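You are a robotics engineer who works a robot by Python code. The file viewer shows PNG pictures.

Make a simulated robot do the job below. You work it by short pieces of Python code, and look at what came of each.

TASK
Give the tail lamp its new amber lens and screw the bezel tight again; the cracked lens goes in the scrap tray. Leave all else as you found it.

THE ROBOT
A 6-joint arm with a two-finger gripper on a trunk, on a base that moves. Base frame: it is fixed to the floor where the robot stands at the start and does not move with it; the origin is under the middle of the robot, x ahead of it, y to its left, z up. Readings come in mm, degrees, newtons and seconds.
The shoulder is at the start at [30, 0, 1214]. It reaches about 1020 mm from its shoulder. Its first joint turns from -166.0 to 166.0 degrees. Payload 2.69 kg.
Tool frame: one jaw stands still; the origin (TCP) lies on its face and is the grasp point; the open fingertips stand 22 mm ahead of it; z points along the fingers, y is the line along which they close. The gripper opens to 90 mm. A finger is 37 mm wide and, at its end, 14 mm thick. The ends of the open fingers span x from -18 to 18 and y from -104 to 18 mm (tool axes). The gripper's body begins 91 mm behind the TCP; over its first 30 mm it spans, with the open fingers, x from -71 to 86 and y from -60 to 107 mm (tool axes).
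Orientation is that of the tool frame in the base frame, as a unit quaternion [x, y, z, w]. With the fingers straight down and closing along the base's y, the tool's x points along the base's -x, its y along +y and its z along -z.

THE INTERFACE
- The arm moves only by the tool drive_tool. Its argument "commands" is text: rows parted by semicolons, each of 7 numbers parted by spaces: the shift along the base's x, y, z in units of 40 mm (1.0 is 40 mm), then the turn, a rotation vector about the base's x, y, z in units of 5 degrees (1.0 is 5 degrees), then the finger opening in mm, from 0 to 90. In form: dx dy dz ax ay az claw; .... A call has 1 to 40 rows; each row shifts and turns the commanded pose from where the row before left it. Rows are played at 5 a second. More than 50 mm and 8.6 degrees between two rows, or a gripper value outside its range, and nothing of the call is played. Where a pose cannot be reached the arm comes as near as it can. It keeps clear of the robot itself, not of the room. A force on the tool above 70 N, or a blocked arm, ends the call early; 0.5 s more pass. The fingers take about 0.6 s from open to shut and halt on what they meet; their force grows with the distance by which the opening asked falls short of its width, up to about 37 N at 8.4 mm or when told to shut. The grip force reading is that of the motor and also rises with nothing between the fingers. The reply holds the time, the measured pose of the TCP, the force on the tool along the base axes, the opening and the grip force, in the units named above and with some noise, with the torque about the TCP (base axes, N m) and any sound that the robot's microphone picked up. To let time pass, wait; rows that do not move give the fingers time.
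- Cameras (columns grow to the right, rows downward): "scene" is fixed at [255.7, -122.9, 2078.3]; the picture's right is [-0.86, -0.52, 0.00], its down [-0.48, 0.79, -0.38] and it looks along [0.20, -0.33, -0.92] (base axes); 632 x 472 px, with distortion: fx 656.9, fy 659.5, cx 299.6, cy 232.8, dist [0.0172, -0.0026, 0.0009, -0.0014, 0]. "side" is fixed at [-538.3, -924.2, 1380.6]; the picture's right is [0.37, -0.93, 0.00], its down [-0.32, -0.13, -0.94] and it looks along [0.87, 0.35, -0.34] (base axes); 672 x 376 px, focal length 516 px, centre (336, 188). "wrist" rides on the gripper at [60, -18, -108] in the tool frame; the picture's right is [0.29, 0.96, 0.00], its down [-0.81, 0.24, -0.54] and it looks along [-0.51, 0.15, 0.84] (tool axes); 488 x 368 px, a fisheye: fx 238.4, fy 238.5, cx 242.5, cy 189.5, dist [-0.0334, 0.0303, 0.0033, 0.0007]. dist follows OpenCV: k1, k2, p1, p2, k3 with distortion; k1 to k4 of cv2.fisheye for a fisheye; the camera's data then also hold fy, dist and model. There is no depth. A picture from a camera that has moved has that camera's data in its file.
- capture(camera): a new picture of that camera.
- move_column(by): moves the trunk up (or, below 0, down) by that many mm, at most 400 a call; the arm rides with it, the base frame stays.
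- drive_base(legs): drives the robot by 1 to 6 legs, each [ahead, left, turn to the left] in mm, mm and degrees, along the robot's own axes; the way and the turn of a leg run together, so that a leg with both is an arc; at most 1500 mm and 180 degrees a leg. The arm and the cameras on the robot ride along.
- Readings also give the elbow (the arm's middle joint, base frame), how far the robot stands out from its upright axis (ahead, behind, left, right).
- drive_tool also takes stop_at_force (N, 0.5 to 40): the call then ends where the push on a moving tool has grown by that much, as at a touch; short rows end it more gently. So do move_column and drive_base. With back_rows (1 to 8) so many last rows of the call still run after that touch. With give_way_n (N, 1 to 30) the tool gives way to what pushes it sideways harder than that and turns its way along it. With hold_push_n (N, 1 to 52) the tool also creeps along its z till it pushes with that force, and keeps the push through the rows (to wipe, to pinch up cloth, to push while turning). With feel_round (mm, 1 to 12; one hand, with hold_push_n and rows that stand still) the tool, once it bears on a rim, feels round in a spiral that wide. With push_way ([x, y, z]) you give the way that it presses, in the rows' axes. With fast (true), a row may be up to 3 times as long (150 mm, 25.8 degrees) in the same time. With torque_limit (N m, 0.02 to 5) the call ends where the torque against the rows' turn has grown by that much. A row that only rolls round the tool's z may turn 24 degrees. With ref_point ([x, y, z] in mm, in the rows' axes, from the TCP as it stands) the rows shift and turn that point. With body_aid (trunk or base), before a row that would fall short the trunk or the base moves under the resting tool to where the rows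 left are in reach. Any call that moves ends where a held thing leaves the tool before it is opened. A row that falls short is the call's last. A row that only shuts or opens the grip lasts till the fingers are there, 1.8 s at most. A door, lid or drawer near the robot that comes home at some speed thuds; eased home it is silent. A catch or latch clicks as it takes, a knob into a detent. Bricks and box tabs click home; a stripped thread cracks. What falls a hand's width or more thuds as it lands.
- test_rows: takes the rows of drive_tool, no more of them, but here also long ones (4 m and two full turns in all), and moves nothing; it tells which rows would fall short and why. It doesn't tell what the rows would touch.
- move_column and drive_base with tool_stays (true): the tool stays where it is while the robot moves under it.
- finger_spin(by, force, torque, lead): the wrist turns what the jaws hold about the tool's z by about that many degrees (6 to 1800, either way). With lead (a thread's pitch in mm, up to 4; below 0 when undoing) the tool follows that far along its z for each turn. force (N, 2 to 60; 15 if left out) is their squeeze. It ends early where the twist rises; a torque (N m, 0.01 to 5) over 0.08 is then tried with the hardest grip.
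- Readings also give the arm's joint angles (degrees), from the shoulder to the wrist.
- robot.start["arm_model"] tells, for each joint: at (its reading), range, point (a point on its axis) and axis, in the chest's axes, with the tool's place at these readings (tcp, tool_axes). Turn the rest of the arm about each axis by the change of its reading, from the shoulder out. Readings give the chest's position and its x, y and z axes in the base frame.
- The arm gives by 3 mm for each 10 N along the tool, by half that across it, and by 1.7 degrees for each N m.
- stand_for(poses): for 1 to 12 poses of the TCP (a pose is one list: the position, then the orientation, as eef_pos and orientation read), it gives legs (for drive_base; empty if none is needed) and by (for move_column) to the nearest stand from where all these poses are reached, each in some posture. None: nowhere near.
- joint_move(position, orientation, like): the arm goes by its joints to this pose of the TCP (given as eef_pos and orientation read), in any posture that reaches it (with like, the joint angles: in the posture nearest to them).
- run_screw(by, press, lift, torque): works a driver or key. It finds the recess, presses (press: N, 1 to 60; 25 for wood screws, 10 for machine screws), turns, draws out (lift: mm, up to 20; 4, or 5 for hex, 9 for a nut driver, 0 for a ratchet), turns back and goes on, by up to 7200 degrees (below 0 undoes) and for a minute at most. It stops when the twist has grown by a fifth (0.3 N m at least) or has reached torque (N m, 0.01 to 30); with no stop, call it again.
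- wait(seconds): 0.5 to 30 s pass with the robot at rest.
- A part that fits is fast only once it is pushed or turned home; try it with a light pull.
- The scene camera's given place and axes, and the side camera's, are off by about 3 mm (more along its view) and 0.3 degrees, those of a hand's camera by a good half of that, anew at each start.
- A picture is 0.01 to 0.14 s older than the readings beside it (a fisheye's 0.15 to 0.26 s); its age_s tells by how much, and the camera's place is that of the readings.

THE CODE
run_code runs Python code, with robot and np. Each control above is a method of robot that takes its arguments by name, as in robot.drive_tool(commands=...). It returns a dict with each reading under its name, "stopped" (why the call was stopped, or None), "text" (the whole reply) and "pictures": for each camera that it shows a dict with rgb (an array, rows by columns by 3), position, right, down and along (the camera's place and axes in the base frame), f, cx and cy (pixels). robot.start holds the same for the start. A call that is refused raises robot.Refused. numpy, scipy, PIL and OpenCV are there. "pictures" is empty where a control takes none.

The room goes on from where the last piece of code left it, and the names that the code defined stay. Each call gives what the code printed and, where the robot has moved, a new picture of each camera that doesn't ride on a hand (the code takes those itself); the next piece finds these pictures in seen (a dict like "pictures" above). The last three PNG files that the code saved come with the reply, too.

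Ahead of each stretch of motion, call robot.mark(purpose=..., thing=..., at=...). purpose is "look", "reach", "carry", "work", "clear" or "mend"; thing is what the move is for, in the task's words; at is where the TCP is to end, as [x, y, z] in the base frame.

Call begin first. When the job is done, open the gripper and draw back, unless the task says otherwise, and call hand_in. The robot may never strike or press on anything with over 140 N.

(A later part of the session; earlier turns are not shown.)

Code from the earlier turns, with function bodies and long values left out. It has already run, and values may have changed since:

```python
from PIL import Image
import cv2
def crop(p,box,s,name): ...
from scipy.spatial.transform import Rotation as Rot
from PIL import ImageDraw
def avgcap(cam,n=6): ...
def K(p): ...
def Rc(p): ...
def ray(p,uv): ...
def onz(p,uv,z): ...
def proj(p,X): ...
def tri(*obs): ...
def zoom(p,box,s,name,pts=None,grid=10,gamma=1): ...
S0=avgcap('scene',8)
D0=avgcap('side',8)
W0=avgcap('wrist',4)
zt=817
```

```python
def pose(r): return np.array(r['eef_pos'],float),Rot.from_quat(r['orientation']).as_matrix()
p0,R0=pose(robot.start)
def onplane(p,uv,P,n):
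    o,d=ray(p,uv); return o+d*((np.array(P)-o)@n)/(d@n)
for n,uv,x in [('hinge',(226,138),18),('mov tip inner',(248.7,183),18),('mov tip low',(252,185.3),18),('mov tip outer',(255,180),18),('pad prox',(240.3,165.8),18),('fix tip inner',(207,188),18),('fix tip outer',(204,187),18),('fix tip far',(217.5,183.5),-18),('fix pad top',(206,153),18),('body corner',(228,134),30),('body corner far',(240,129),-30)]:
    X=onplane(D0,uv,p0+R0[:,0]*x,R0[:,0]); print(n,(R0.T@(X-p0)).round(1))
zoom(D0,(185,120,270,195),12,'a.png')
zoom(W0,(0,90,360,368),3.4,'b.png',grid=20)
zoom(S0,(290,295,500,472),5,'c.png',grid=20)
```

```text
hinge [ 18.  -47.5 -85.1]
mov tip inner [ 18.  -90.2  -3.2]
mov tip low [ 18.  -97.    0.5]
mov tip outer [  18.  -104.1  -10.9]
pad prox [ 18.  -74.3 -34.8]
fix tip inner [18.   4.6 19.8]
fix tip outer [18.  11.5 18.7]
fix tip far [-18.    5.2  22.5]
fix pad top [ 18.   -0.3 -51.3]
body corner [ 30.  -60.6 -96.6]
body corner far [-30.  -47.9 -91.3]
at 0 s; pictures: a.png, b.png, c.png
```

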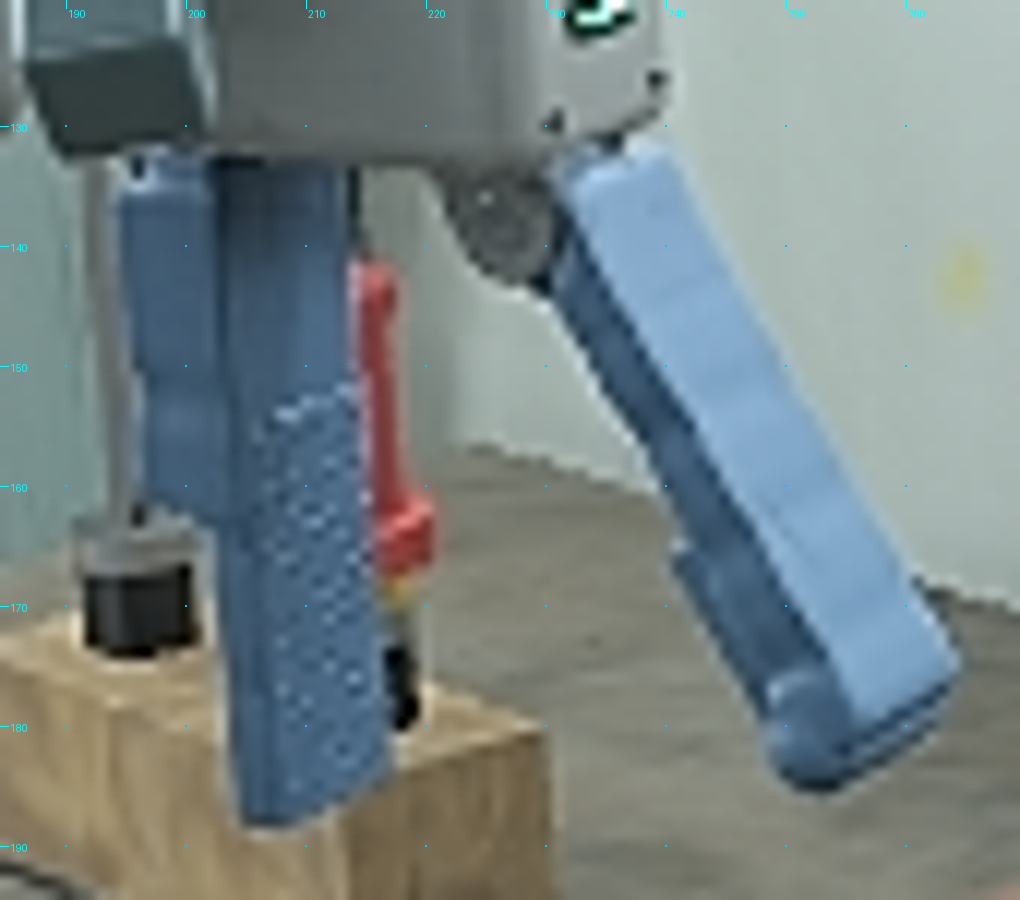

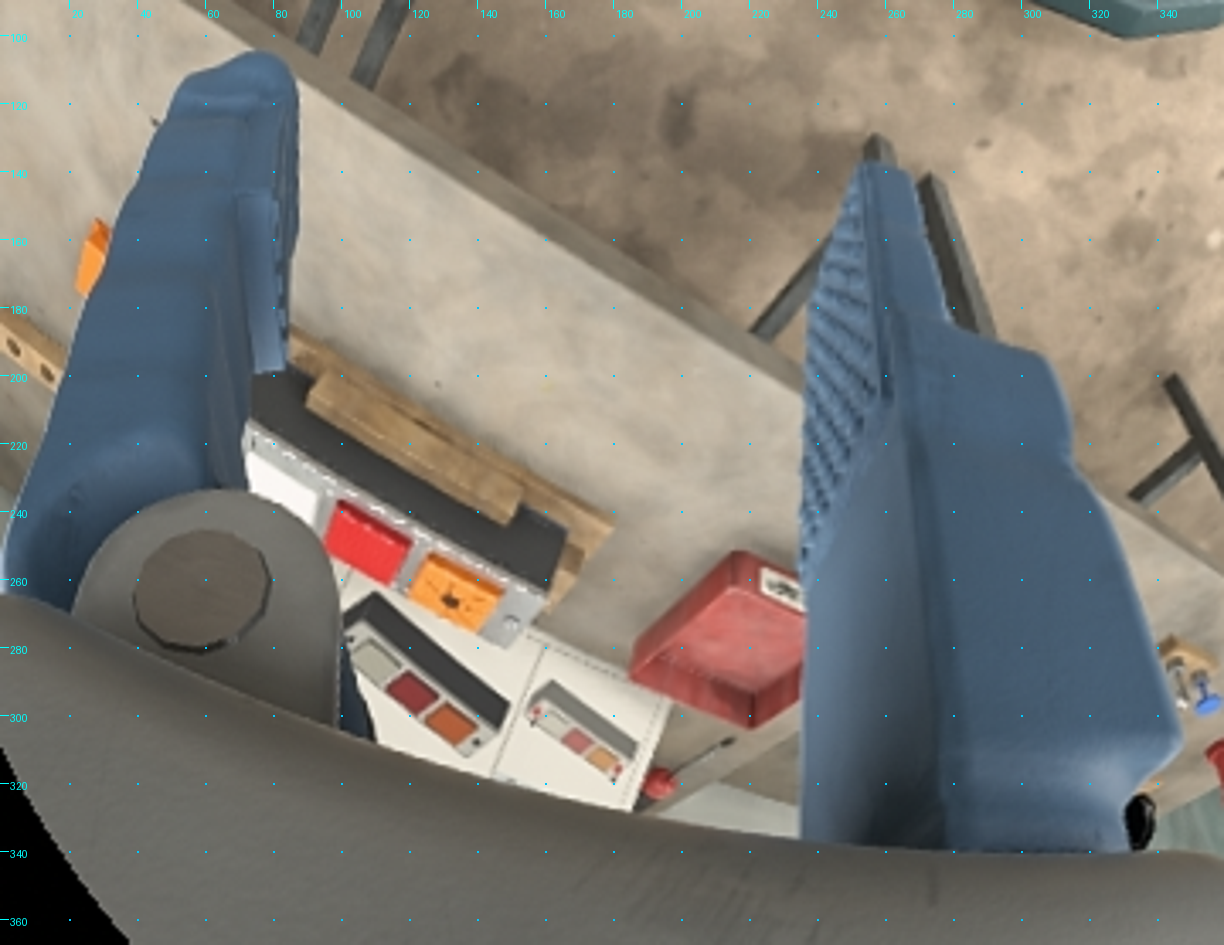

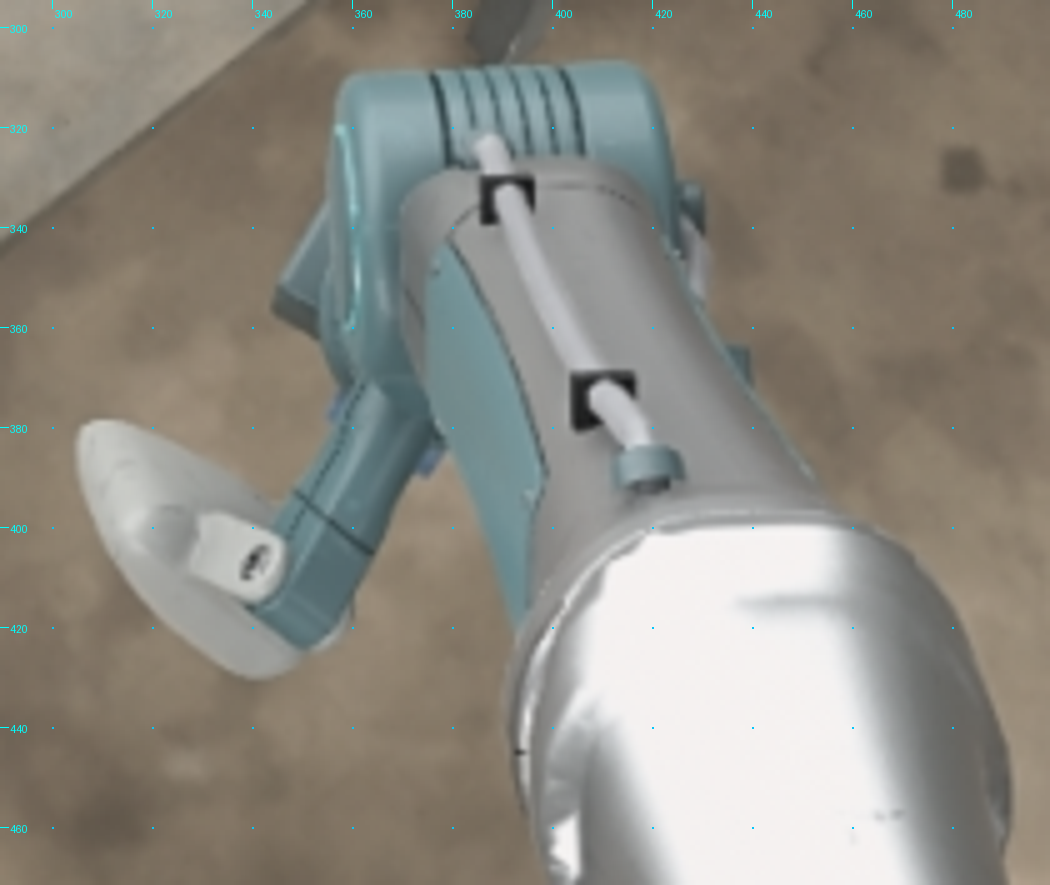

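```python
from scipy.ndimage import map_coordinates
def rect(p,O,ex,ey,xr,yr,s,name=None,grid=10,gamma=1,pts=None):
    xs=np.arange(xr[0],xr[1],1/s); ys=np.arange(yr[0],yr[1],1/s)
    X,Y=np.meshgrid(xs,ys); Pw=np.array(O,float)+X.reshape(-1,1)*np.array(ex)+Y.reshape(-1,1)*np.array(ey)
    uv=proj(p,Pw); a=np.asarray(p['rgb'],float)
    out=np.stack([map_coordinates(a[...,c],[uv[:,1],uv[:,0]],order=3).reshape(X.shape) for c in range(3)],-1)
    if name:
        im=Image.fromarray((255*(np.clip(out,0,255)/255)**gamma).astype(np.uint8)); d=ImageDraw.Draw(im)
        if grid:
            gx=np.arange(np.ceil(xr[0]/grid)*grid,xr[1],grid); gy=np.arange(np.ceil(yr[0]/grid)*grid,yr[1],grid)
            for x in gx: d.text(((x-xr[0])*s+2,2),'%g'%x,fill=(0,255,255)); d.line([(x-xr[0])*s,0,(x-xr[0])*s,8],fill=(0,255,255))
            for y in gy: d.text((10,(y-yr[0])*s-4),'%g'%y,fill=(0,255,255)); d.line([0,(y-yr[0])*s,8,(y-yr[0])*s],fill=(0,255,255))
            for x in gx:
                for y in gy:
                    cx,cy=(x-xr[0])*s,(y-yr[0])*s; d.rectangle([cx-1,cy-1,cx+1,cy+1],fill=(0,220,255))
        if pts is not None:
            for x,y in pts:
                cx,cy=(x-xr[0])*s,(y-yr[0])*s; d.line([cx-5,cy,cx+5,cy],fill=(0,255,0)); d.line([cx,cy-5,cx,cy+5],fill=(0,255,0))
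        im.save(name)
    return out
rect(W0,p0+R0[:,0]*18,R0[:,1],R0[:,2],(-120,40),(-100,35),7,'a.png')
rect(D0,p0+R0[:,0]*18,R0[:,1],R0[:,2],(-120,40),(-100,35),7,'b.png')
for n,a,b in [('hinge',(59,263),(226,138)),('pad prox',(83.5,198.5),(240.3,165.8)),('tip',(77,105),(252,185.3)),('fix tip',(254,138),(207,188)),('pad top',(259,208),(206,154))]:
    X,e=tri((W0,a),(D0,b)); print(n,(R0.T@(X-p0)).round(1),e)
for n,a,b,c in [('tip',(215.3,307.3),(94.6,290.4),(298.5,190)),('crack',(132.3,265.7),(237.2,243.2),(336.8,201)),('screwA',(150,273),(221.5,256.9),(325.8,199.5)),('speck2',(128.3,202.5),(289,266.8),(335.2,245.8))]:
    print(n,tri((W0,a),(S0,b),(D0,c)),tri((W0,a),(S0,b)))
print(tri((W0,(197,319)),(S0,(70.3,249.5))))
```

```text
hinge [ 14.2 -45.2 -84.7] [0.7, 0.7]
pad prox [ -4.2 -65.2 -33.8] [7.6, 7.6]
tip [ 18.3 -97.8  -0.3] [0.7, 0.7]
fix tip [16.   4.2 20.1] [1.6, 1.6]
pad top [ 16.1   1.3 -48.7] [0.0, 0.0]
tip (array([ 810.8, -254.3,  822.3]), [3.8, 2.8, 1.0]) (array([ 811.6, -254.7,  821.7]), [3.3, 3.3])
crack (array([ 601.3, -465.6,  892.4]), [3.8, 3.4, 1.3]) (array([ 602.9, -466.6,  889.2]), [3.3, 3.3])
screwA (array([ 614.4, -428.7,  887. ]), [3.6, 4.2, 0.9]) (array([ 614.5, -428.5,  886.3]), [3.9, 3.9])
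speck2 (array([ 505.2, -499.5,  816.7]), [3.8, 4.2, 0.8]) (array([ 505.6, -499.8,  815.2]), [3.9, 3.9])
(array([ 904.1, -295.9,  827.4]), [1.6, 1.6])
at 0 s; pictures: a.png, b.png
```

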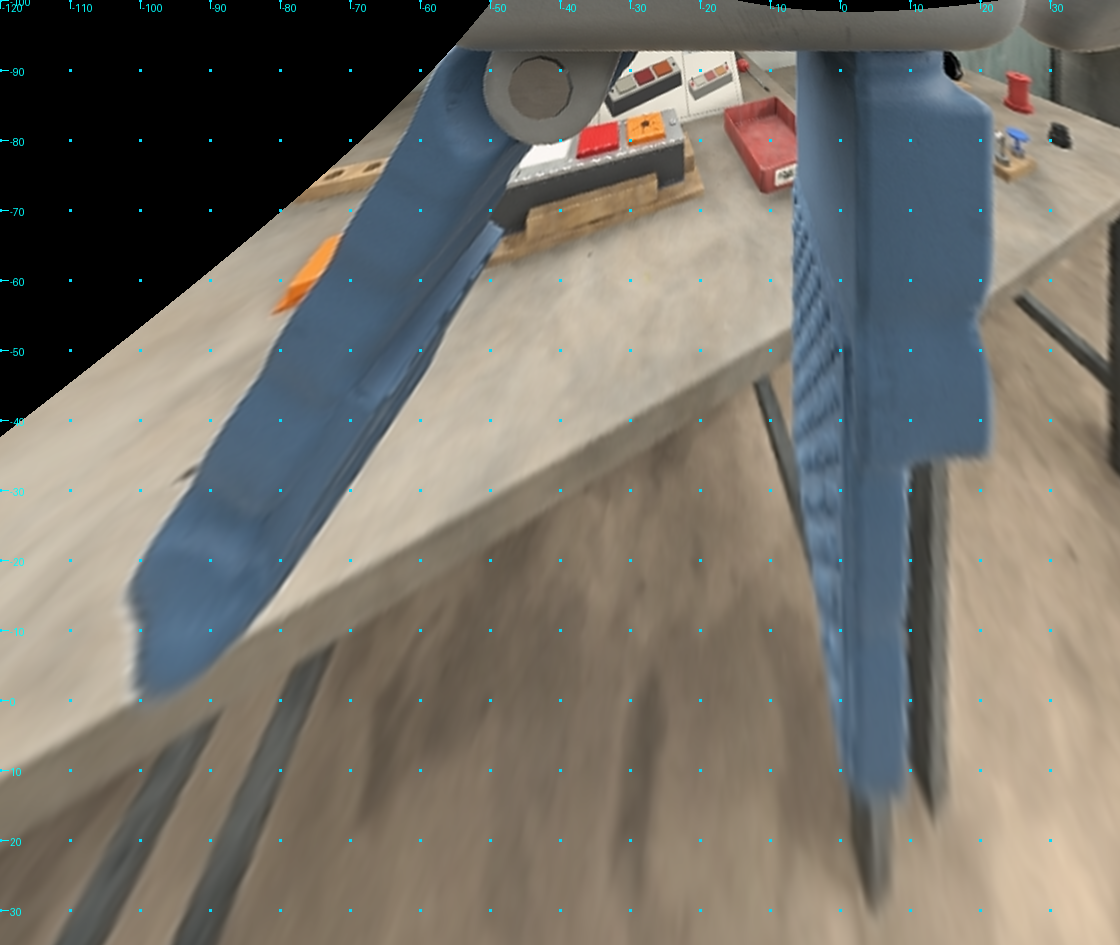

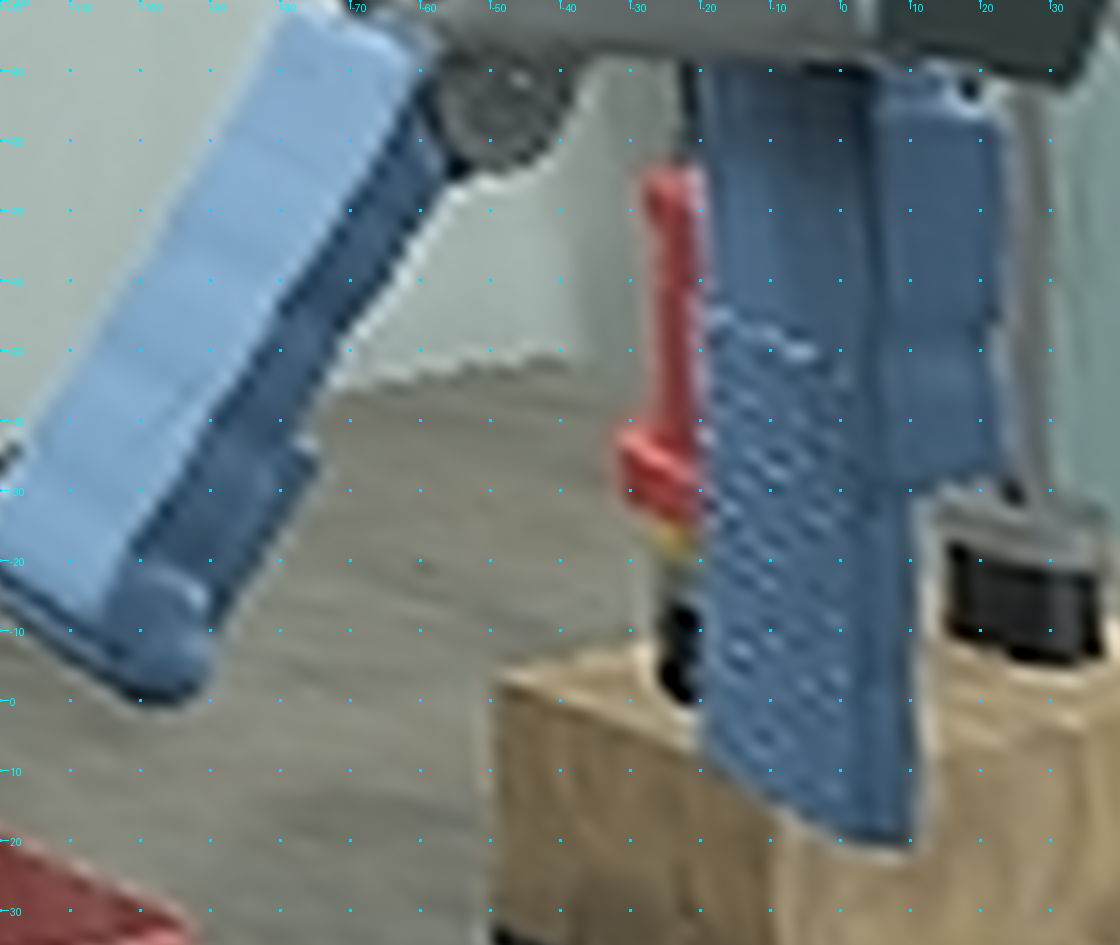

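```python
from scipy.optimize import least_squares
from scipy.spatial.transform import Slerp
from scipy.ndimage import gaussian_filter1d
a20=np.radians(-20); U=np.array([np.cos(a20),np.sin(a20),0]); V=np.array([-np.sin(a20),np.cos(a20),0]); Z=np.array([0,0,1.])
Muv=np.array([U,V,Z]).T
def B(u,v,z): return Muv@np.array([u,v,z],float)
def UV(p): return (Muv.T@np.array(p,float)).round(2)
def rot(ax,deg): return Rot.from_rotvec(np.array(ax,float)/np.linalg.norm(ax)*np.radians(deg)).as_matrix()
def dirv(deg): return np.cos(np.radians(deg))*U+np.sin(np.radians(deg))*V
def ori(z,x):
    z=np.array(z,float);z=z/np.linalg.norm(z);x=np.array(x,float);x=x-z*(x@z);x/=np.linalg.norm(x);return np.array([x,np.cross(z,x),z]).T
def Q(R): return Rot.from_matrix(R).as_quat()
AM=robot.start['arm_model']
def fk(q):
    R=np.eye(3);t=np.zeros(3);pts=[]
    for i in range(7):
        a=np.array(AM['axis'][i]);c=np.array(AM['point'][i]); pts.append(R@c+t)
        if np.linalg.norm(a)<.5: continue
        Ri=rot(a,q[i]-AM['at'][i]); t=R@(c-Ri@c)+t; R=R@Ri
    return R@np.array(AM['tcp'])+t,R@np.array(AM['tool_axes']).T,pts
idx=[0,1,3,4,5,6]
def ik(p,R,chest,q0):
    def f(x):
        q=np.zeros(7);q[idx]=x;a,b,_=fk(q);return np.r_[a+chest-p,300*Rot.from_matrix(b@R.T).as_rotvec()]
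    s=least_squares(f,np.array(q0)[idx],method='lm');q=np.zeros(7);q[idx]=s.x;return q,np.linalg.norm(s.fun)
def Rdrv(az,pitch): # driver points along az; pitch: tool z from straight down (0) toward the tip (90)
    d=dirv(az);c,s=np.cos(np.radians(pitch)),np.sin(np.radians(pitch));return ori(-Z*c+d*s,d*c+Z*s)
for bu,bv,dz,gv,az in [(180,-30,0,-590,-10),(180,-30,0,-590,0),(180,-60,0,-590,0),(180,-60,-80,-590,0),(170,-40,-60,-600,0)]:
    ch=B(bu,bv,1213+dz); q=np.array(AM['at']); print('--',bu,bv,dz,gv,az)
    for n,p,R in [('pick',B(1015,41,840),Rdrv(174.7,-20)),('mid',B(600,-250,1000),Rdrv(90,-20)),('place',B(560,gv,840),Rdrv(az,-20)),('r30',B(560,gv,850),Rdrv(az,30)),('r60',B(560,gv,850),Rdrv(az,60)),('r90',B(560,gv,836),Rdrv(az,90)),('up',B(600,gv,1060),Rdrv(az+20,40)),('W',B(721,-389,1060),Rdrv(100,0)),('A',B(724,-190,1060),Rdrv(150,0))]:
        q,e=ik(p,R,ch,q); print(n,q.round(0),round(e,1))
print('card base corner',UV(onz(D0,(468.7,217.8),817)))
```

```text
-- 180 -30 0 -590 -10
pick [  15.   79.    0.   47.  174.  -34. -165.] 0.0
mid [ 41.  29.   0. 127. 131. -25. -66.] 0.0
place [ 73.  79.   0.  48. 165. -69. -36.] 0.0
r30 [  87.   63.    0.   87. -115.  -27.  244.] 0.0
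r60 [ 94.  71.   0.  90. -76. -53. 202.] 0.0
r90 [ 97.  88.   0.  76. -68. -84. 194.] 0.0
up [  88.   49.    0.   81. -129.  -54.  249.] 0.0
W [  56.   43.    0.   82. -180.  -55.  224.] 0.0
A [  38.   33.    0.  102. -180.  -45.  192.] 0.0
-- 180 -30 0 -590 0
pick [  15.   79.    0.   47.  174.  -34. -165.] 0.0
mid [ 41.  29.   0. 127. 131. -25. -66.] 0.0
place [ 73.  77.   0.  53. 162. -64. -43.] 0.0
r30 [  88.   65.    0.   83.  237.  -34. -116.] 0.0
r60 [  96.   73.    0.   82.  269.  -57. -151.] 0.0
r90 [  99.   91.    0.   67.  281.  -86. -158.] 0.0
up [  88.   53.    0.   73.  226.  -62. -114.] 0.0
W [  56.   43.    0.   82.  180.  -55. -136.] 0.0
A [  38.   33.    0.  102.  180.  -45. -168.] 0.0
-- 180 -60 0 -590 0
pick [  12.   80.    0.   46.  173.  -35. -162.] 0.0
mid [ 37.  29.   0. 128. 131. -26. -62.] 0.0
place [ 71.  73.   0.  61. 162. -60. -40.] 0.0
r30 [87. 62.  0. 89. 63. 31. 58.] 0.0
r60 [95. 71.  0. 89. 93. 57. 23.] 0.0
r90 [ 98.  89.   0.  74. 102.  86.  17.] 0.0
up [87. 49.  0. 81. 48. 59. 64.] 0.0
W [53. 41.  0. 86. -0. 53. 47.] 0.0
A [ 35.  32.   0. 104.   0.  44.  15.] 0.0
-- 180 -60 -80 -590 0
pick [12. 71.  0. 51. -7. 39. 18.] 0.0
mid [ 37.  18.   0. 127. -35.  34. 102.] 0.0
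place [ 71.  64.   0.  66. -17.  64. 138.] 0.0
r30 [87. 53.  0. 93. 55. 34. 67.] 0.0
r60 [95. 61.  0. 95. 90. 57. 28.] 0.0
r90 [ 98.  78.   0.  85. 101.  86.  17.] 0.0
up [87. 43.  0. 79. 45. 65. 70.] 0.0
W [53. 36.  0. 82. -0. 62. 47.] 0.0
A [ 35.  26.   0. 100.   0.  54.  15.] 0.0
-- 170 -40 -60 -600 0
pick [14. 75.  0. 47. -6. 39. 15.] 0.0
mid [ 39.  22.   0. 125. -37.  32. 103.] 0.0
place [ 72.  71.   0.  54. -17.  68. 136.] 0.0
r30 [87. 59.  0. 85. 52. 36. 70.] 0.0
r60 [95. 66.  0. 87. 88. 57. 32.] 0.0
r90 [ 98.  83.   0.  75. 101.  85.  22.] 0.0
up [87. 49.  0. 71. 44. 66. 72.] 0.0
W [54. 40.  0. 79. -0. 62. 46.] 0.0
A [37. 29.  0. 98.  0. 53. 13.] 0.0
card base corner [1017.19 -453.6   817.  ]
at 0 s; pictures: none, as the robot has not moved
```

```python
print('block',UV(onz(D0,(214,203.5),817)),UV(onz(D0,(231.5,198),817)),UV(onz(D0,(184,191),817)))
last=robot.start
def st(r,full=False):
    global last; last=r; p,R=pose(r)
    print('t',r['t'],'uvz',UV(p),'z',UV(R[:,2]*100)/100,'x',UV(R[:,0]*100)/100,'F',UV(r['contact_force']),'T',UV(r['ft_torque']),'w',r['gripper_width'],'ff',r['finger_force'],'stop',r['stopped'])
    known=('t:','eef_pos','orientation','contact_force','ft_torque','gripper_width','finger_force','elbow','trunk travel','robot x','stands out','chest')
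    for l in r['text'].split('\n'):
        if full or not l.startswith(known): print('   ',l)
    return r
d=B(180,-60,0)
robot.mark(purpose='reach',thing='screwdriver',at=list(p0+d))
r=st(robot.drive_base(legs=[[float(d[0]),float(d[1]),0]]),True)
W1=avgcap('wrist',6); r1=r
zoom(W1,(0,0,488,368),2.5,'a.png',grid=0)
```

```text
block [613.3  151.27 817.  ] [674.85 149.15 817.  ] [612.8  307.73 817.  ]
t 1.9 uvz [ 538.83 -295.11 1055.5 ] z [-0.004 -0.001 -1.   ] x [-0.941 -0.338  0.004] F [-0.09 -0.35 -1.1 ] T [-0.01  0.04  0.01] w 90.0 ff 0.1 stop None
    t: 1.9
    eef_pos: [405.4, -461.6, 1055.5]
    orientation: [0.002, 1.0, 0.0, -0.002]
    contact_force: [-0.2, -0.3, -1.1]
    ft_torque: [0.0, 0.04, 0.01]
    gripper_width: 90.0
    finger_force: 0.1
    joint angles: [56.3, 19.0, 0.0, 127.2, -0.1, 33.8, -56.2]
    elbow: [272.6, -258.4, 1583.0]
    trunk travel left (down, up): [-282.0, 258.0]
    robot x, y, heading: [148.4, -118.0, -0.2]
    stands out: [345.0, 270.0, 270.0, 451.0]
    chest position: [150.4, -119.3, 1213.0]
    chest axes: [[1.0, -0.0022, -0.0018], [0.0022, 1.0, 0.002], [0.0018, -0.002, 1.0]]
at 2 s; pictures: scene, side, a.png
```

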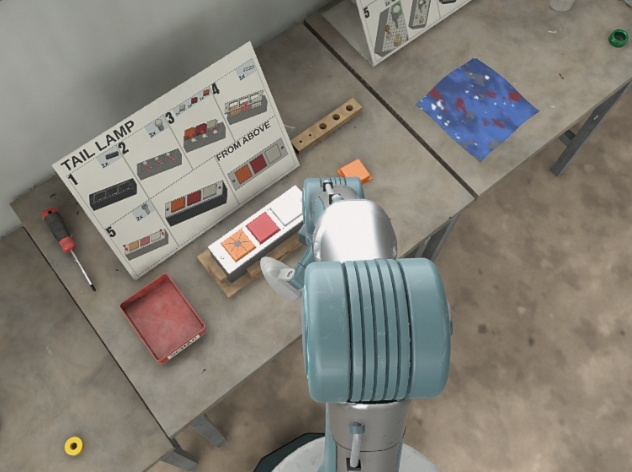

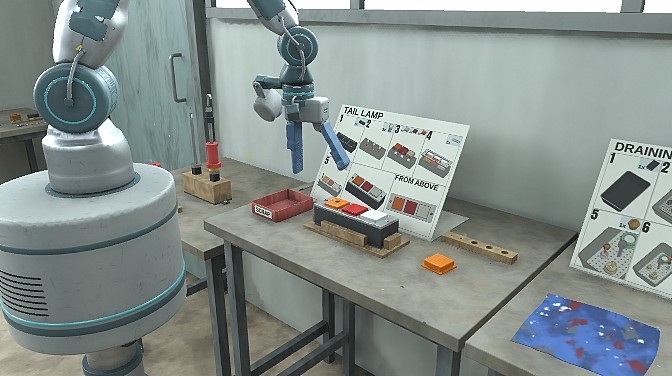

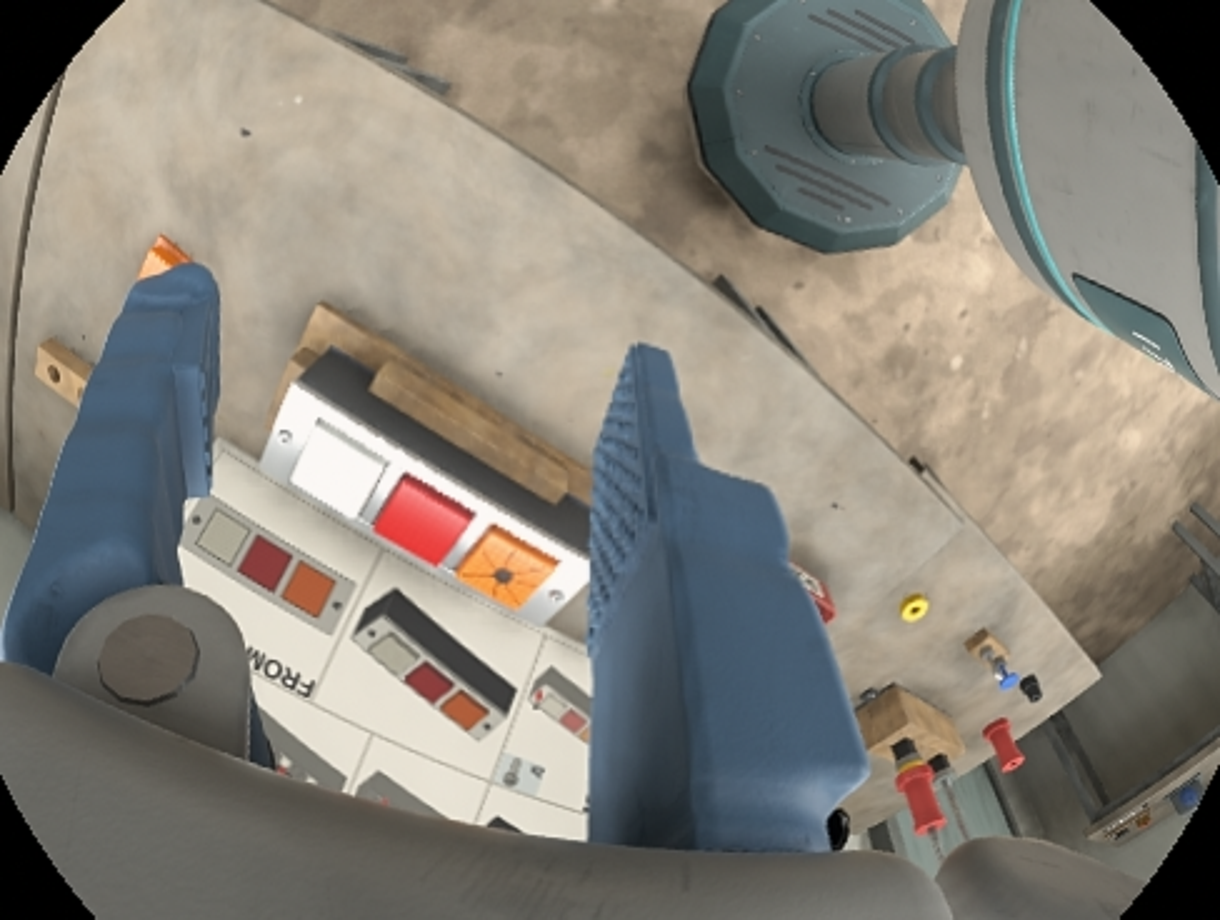

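```python
D1=seen['side']
X,e=tri((W1,(372,331)),(D1,(212,144))); print('red top',UV(X),e)
X,e=tri((W1,(366,243)),(S0,(73.5,446))); print('yellow',UV(X),e)
def plan(wps,start=None,vs=42,ws=7.5,sm=1.0,maxrows=40):
    # wps: (p,R,claw); rounded corners, eased ends
    p,R,c=start if start is not None else cmd
    Ps=[np.array(p,float)];Rs=[R];Cs=[c];ts=[0]
    for w in wps:
        p2=np.array(w[0],float);R2=w[1] if w[1] is not None else Rs[-1];c2=w[2] if len(w)>2 and w[2] is not None else Cs[-1]
        v=w[3] if len(w)>3 else vs
        dt=max(np.linalg.norm(p2-Ps[-1])/v,np.degrees(Rot.from_matrix(R2@Rs[-1].T).magnitude())/ws,1e-3)
        Ps.append(p2);Rs.append(R2);Cs.append(c2);ts.append(ts[-1]+dt)
    T=ts[-1];n=int(np.ceil(T+2*sm));k=20
    tt=np.linspace(-sm,T+sm,n*k+1);tc=np.clip(tt,0,T)
    Pd=np.stack([np.interp(tc,ts,np.array(Ps)[:,i]) for i in range(3)],1);Cd=np.interp(tc,ts,Cs)
    Qd=Slerp(ts,Rot.from_matrix(Rs))(tc).as_quat()
    for i in range(1,len(Qd)):
        if Qd[i]@Qd[i-1]<0: Qd[i]*=-1
    h=int(sm/(tt[1]-tt[0]))
    def smo(a):
        if h<1: return a
        w=np.hanning(2*h+3)[1:-1];w/=w.sum();a=np.pad(a,((h,h),(0,0)),'edge');return np.stack([np.convolve(a[:,i],w,'valid') for i in range(a.shape[1])],1)
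    Pd=smo(Pd)[::k];Qd=smo(Qd)[::k];Cd=Cd[::k]
    return [(Pd[i],Rot.from_quat(Qd[i]).as_matrix(),Cd[i]) for i in range(len(Pd))]
def rows(path):
    out=[]
    for (p,R,c),(p2,R2,c2) in zip(path[:-1],path[1:]):
        out.append(' '.join('%.5f'%x for x in np.r_[(p2-p)/40,np.degrees(Rot.from_matrix(R2@R.T).as_rotvec())/5])+' %.1f'%c2)
    return out
def go(wps,hold=0,sm=1.0,vs=42,ws=7.5,start=None,**kw):
    global cmd
    path=plan(wps,start=start,sm=sm,vs=vs,ws=ws); path+= [path[-1]]*hold; rs=rows(path)
    for i in range(0,len(rs),40):
        r=robot.drive_tool(commands='; '.join(rs[i:i+40]),**kw)
        if r['stopped']: break
    st(r); p,R=pose(r)
    print('   rows',len(rs),'err',UV(p-path[-1][0]),UV(np.degrees(Rot.from_matrix(R@path[-1][1].T).as_rotvec())))
    cmd=(p,R,path[-1][2]) if r['stopped'] else path[-1]
    return r
def boxpts(x,y,z,n=6):
    return np.array(np.meshgrid(np.linspace(*x,n),np.linspace(*y,n),np.linspace(*z,n))).reshape(3,-1).T
def handpts(c):
    cyl=np.array([[45*np.cos(a),45*np.sin(a),z] for a in np.linspace(0,6.28,24) for z in np.linspace(-200,-135,5)])
    sph=np.array([[62*np.cos(a)*np.cos(b),62*np.sin(a)*np.cos(b),-238+62*np.sin(b)] for a in np.linspace(0,6.28,24) for b in np.linspace(-1.5,1.5,9)])
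    return np.vstack([boxpts((-18,18),(0,20),(-91,22)),boxpts((-18,18),(-max(c,40)-18,-c),(-91,15)),boxpts((-35,35),(-62,35),(-145,-91)),boxpts((30,86),(-40,5),(-135,-91)),boxpts((-72,72),(75,150),(-190,-91)),cyl,sph])
card=np.array([B(816+150*s,v,817+267*s) for s in np.linspace(0,1,40) for v in np.linspace(-460,-32,60)])
from scipy.spatial import cKDTree
cardT=cKDTree(card)
def clear(path): return [int(cardT.query(handpts(c)@R.T+p)[0].min()) for p,R,c in path]
p,R=pose(last); cmd=(p,R,90)
Rp=Rdrv(174.7,-20)
wp=[(B(760,60,990),Rdrv(180,-15),60),(B(900,60,960),Rp,52),(B(1015,50,841)-Rp[:,2]*65,Rp,52,30)]
path=plan(wp,sm=1.5); print(len(path),clear(path))
print(robot.test_rows(commands='; '.join(rows(path)))['text'])
rect(W1,B(0,0,884),-V,-U,(160,420),(-790,-660),4.5,'a.png')
```

```text
red top [799.35 411.83 913.4 ] [2.2, 2.2]
yellow [648.12 248.13 718.  ] [0.1, 0.1]
22 [304, 303, 295, 278, 260, 242, 224, 206, 187, 168, 149, 130, 108, 77, 43, 19, 21, 20, 19, 22, 26, 26]
every row is in reach
at 2 s; pictures: scene, side, a.png
```

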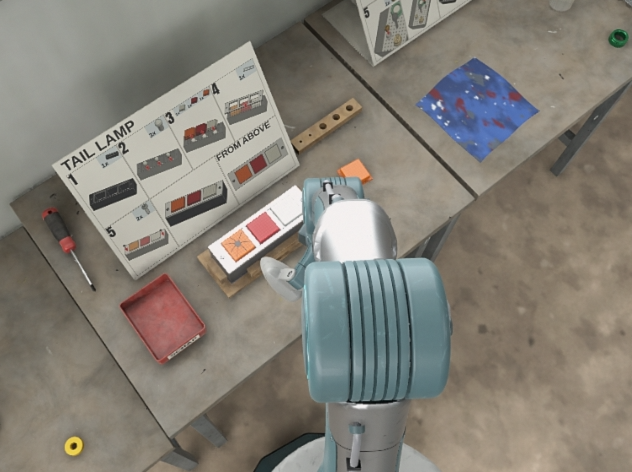

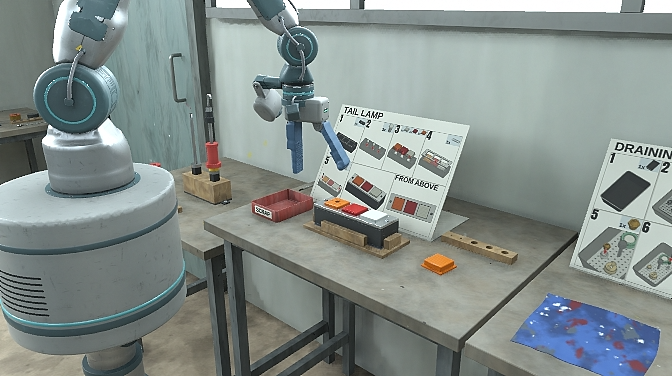

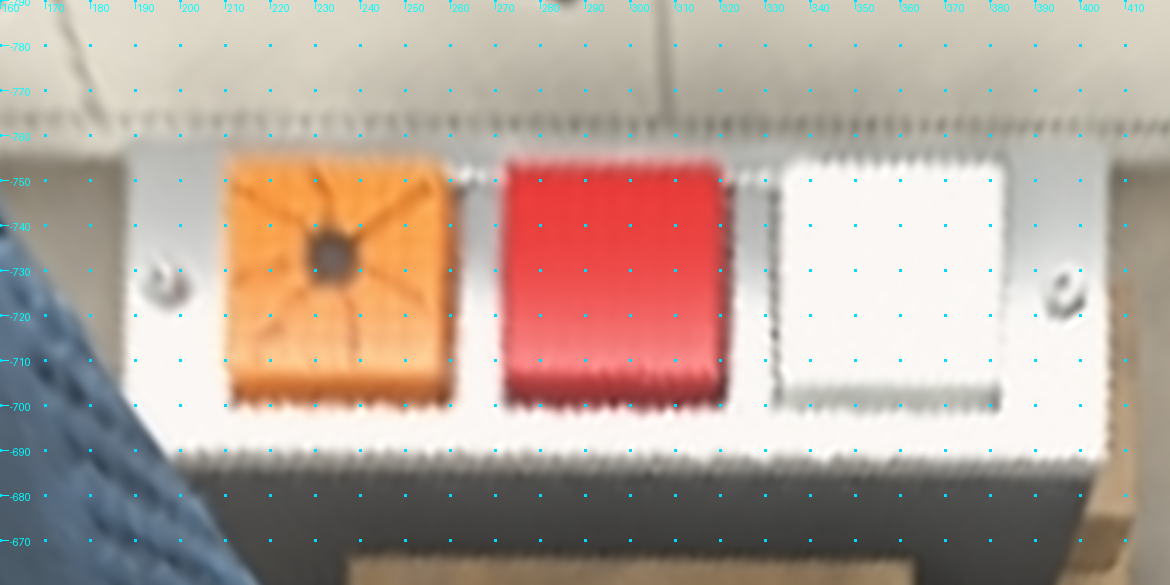

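```python
pre=B(1015,44,841)-Rp[:,2]*60
robot.mark(purpose='reach',thing='screwdriver',at=list(pre))
r=go([(B(740,65,990),Rdrv(180,-15),60),(B(900,65,955),Rp,52),(pre,Rp,52,30)],sm=1.5)
W2=avgcap('wrist',6); r2=r; p,R=pose(r)
zoom(W2,(0,0,488,368),2.5,'a.png',grid=20)
rect(W2,p+R[:,0]*18,R[:,1],R[:,2],(-120,40),(-100,35),6,'b.png')
rect(W2,B(0,0,832),-V,-U,(-80,40),(-1080,-820),4.5,'c.png')
```

```text
t 7.0 uvz [993.6   48.03 898.5 ] z [ 0.341 -0.028 -0.94 ] x [-0.935  0.088 -0.342] F [-0.92  0.2   0.7 ] T [ 0.02  0.01 -0.01] w 51.9 ff 0.1 stop None
    joint angles: [11.5, 68.2, 0.0, 60.2, -8.4, 32.1, 20.0]
    joints allow a turn about the tool's z of: [150.0, -190.0]
   rows 21 err [-0.97  2.13  1.12] [ 0.24 -0.03  0.01]
at 7 s; pictures: scene, side, a.png, b.png, c.png
```

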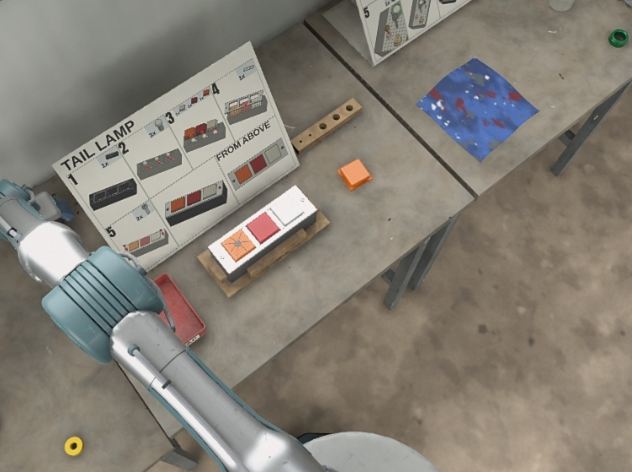

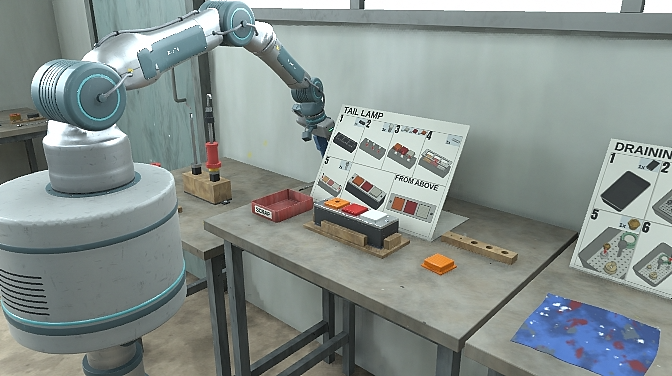

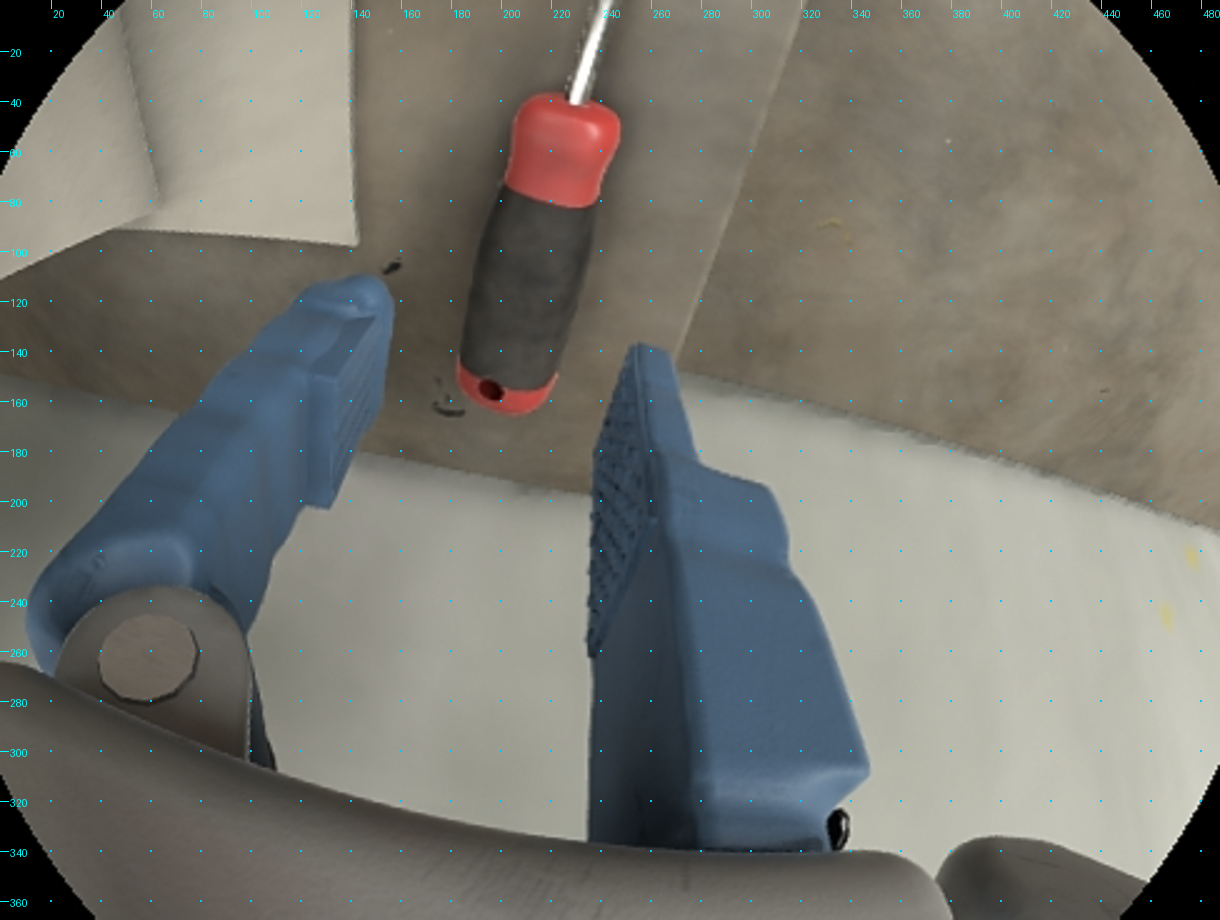

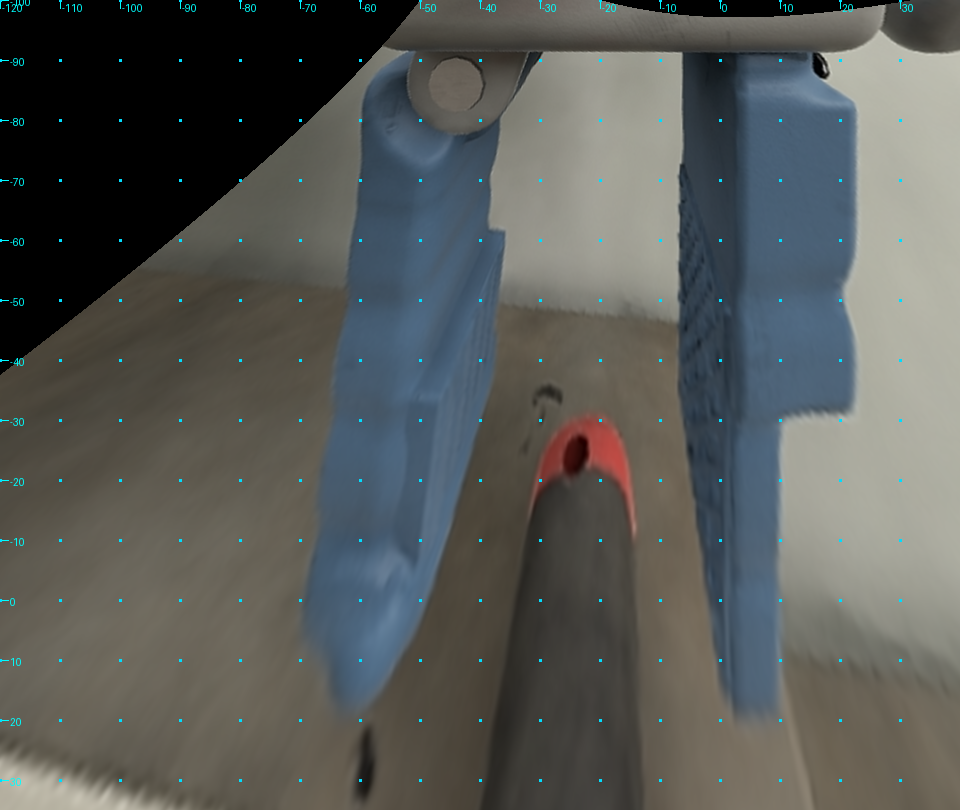

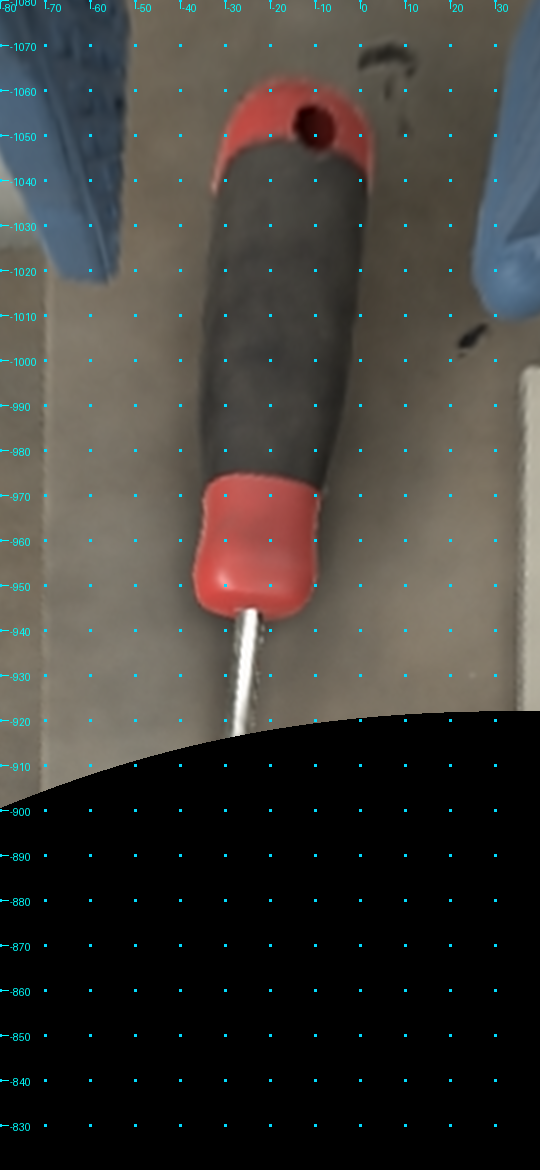

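```python
for W,r in [(W0,robot.start),(W1,r1),(W2,r2)]:
    p,R=pose(r); print((R.T@(W['position']-p)).round(2),(R.T@Rc(W)).T.round(4).tolist())
for i in range(3):
    c=robot.capture(camera='wrist'); print(c['pictures']['wrist']['position'],c['text'])
for n,a,b in [('mark',(156.3,106),(77.3,212.3)),('hole',(195.7,155.5),(49.2,211.7)),('neck',(229.5,39),(70.3,249.5))]:
    X,e=tri((W2,a),(S0,b)); print(n,UV(X),e, UV(onz(W2,a,816)),UV(onz(S0,b,816)))
for n,a,b,c in [('speck2',(199.3,149.2),(128.3,202.5),(335.2,245.8)),('crack',(200.8,230),(132.3,265.7),(336.8,201))]:
    X,e=tri((W1,a),(W0,b)); print(n,UV(X),e); X,e=tri((W1,a),(D0,c)); print(n,UV(X),e)
```

```text
[  58.42  -17.   -109.58] [[0.2887, 0.9574, 0.0007], [-0.8075, 0.2438, -0.537], [-0.5144, 0.1545, 0.8436]]
[  59.07  -17.94 -109.26] [[0.2885, 0.9576, -0.0018], [-0.8079, 0.2424, -0.5371], [-0.5139, 0.1563, 0.8435]]
[  59.53  -17.35 -108.81] [[0.2908, 0.9569, 0.0025], [-0.808, 0.247, -0.5349], [-0.5123, 0.1534, 0.845]]
[ 858.3 -270.9  980.3] taken
[ 858.3 -270.9  980.3] taken
[ 858.3 -270.9  980.3] taken
mark [1003.69  -22.69  836.9 ] [2.4, 2.4] [1015.75  -31.73  816.  ] [1018.59  -21.96  816.  ]
hole [1028.36   18.01  857.6 ] [4.0, 4.0] [1067.97    6.78  816.  ] [1056.61   23.    816.  ]
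neck [933.12  29.1  861.3 ] [2.3, 2.3] [947.87  22.63 816.  ] [955.86  33.08 816.  ]
speck2 [ 645.52 -300.54  817.3 ] [0.2, 0.2]
speck2 [ 643.56 -300.41  819.7 ] [0.9, 0.9]
crack [ 728.9  -235.19  888.7 ] [0.0, 0.0]
crack [ 719.7  -237.68  897.5 ] [1.5, 1.5]
at 7 s; pictures: none, as the robot has not moved
```

```python
card=np.array([B(816+150*s,v,817+267*s) for s in np.linspace(0,1,40) for v in np.linspace(-465,-38,60)]); cardT=cKDTree(card)
Rp=Rdrv(174.5,-16)
A0=B(1010,17.9,833)
pg=A0-Rp@np.array([0,-18.5,11]); print(UV(pg))
path=plan([(pg,Rp,48,20)]); print(clear(path)); print(robot.test_rows(commands='; '.join(rows(path)))['text'])
samples=[]
def wcap(n=6):
    W=avgcap('wrist',n); p,R=pose(last); samples.append((R.T@(W['position']-p),R.T@Rc(W))); return W
for W,r in [(W0,robot.start),(W1,r1),(W2,r2)]:
    p,R=pose(r); samples.append((R.T@(W['position']-p),R.T@Rc(W)))
if min(clear(path))>=8:
    robot.mark(purpose='reach',thing='screwdriver',at=list(pg))
    cmd=(cmd[0]+B(-.5,1.5,.7),cmd[1],cmd[2])
    r=go([(pg,Rp,48,20)])
    W3=wcap(); p,R=pose(r)
    zoom(W3,(0,0,488,368),2.5,'a.png',grid=20)
```

```text
[1008.76   36.61  843.57]
[27, 26, 25, 24, 22, 21]
every row is in reach
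t 8.1 uvz [1007.26   36.5   844.4 ] z [ 0.277 -0.026 -0.961] x [-0.957  0.087 -0.278] F [-1.4  -0.83  4.3 ] T [-0.02  0.07  0.05] w 48.2 ff 0.0 stop None
    joint angles: [12.8, 78.3, 0.0, 46.1, -5.3, 39.6, 15.9]
    joints allow a turn about the tool's z of: [150.0, -190.0]
   rows 5 err [-1.5  -0.1   0.83] [-0.05 -0.15  0.29]
at 8 s; pictures: scene, side, a.png
```

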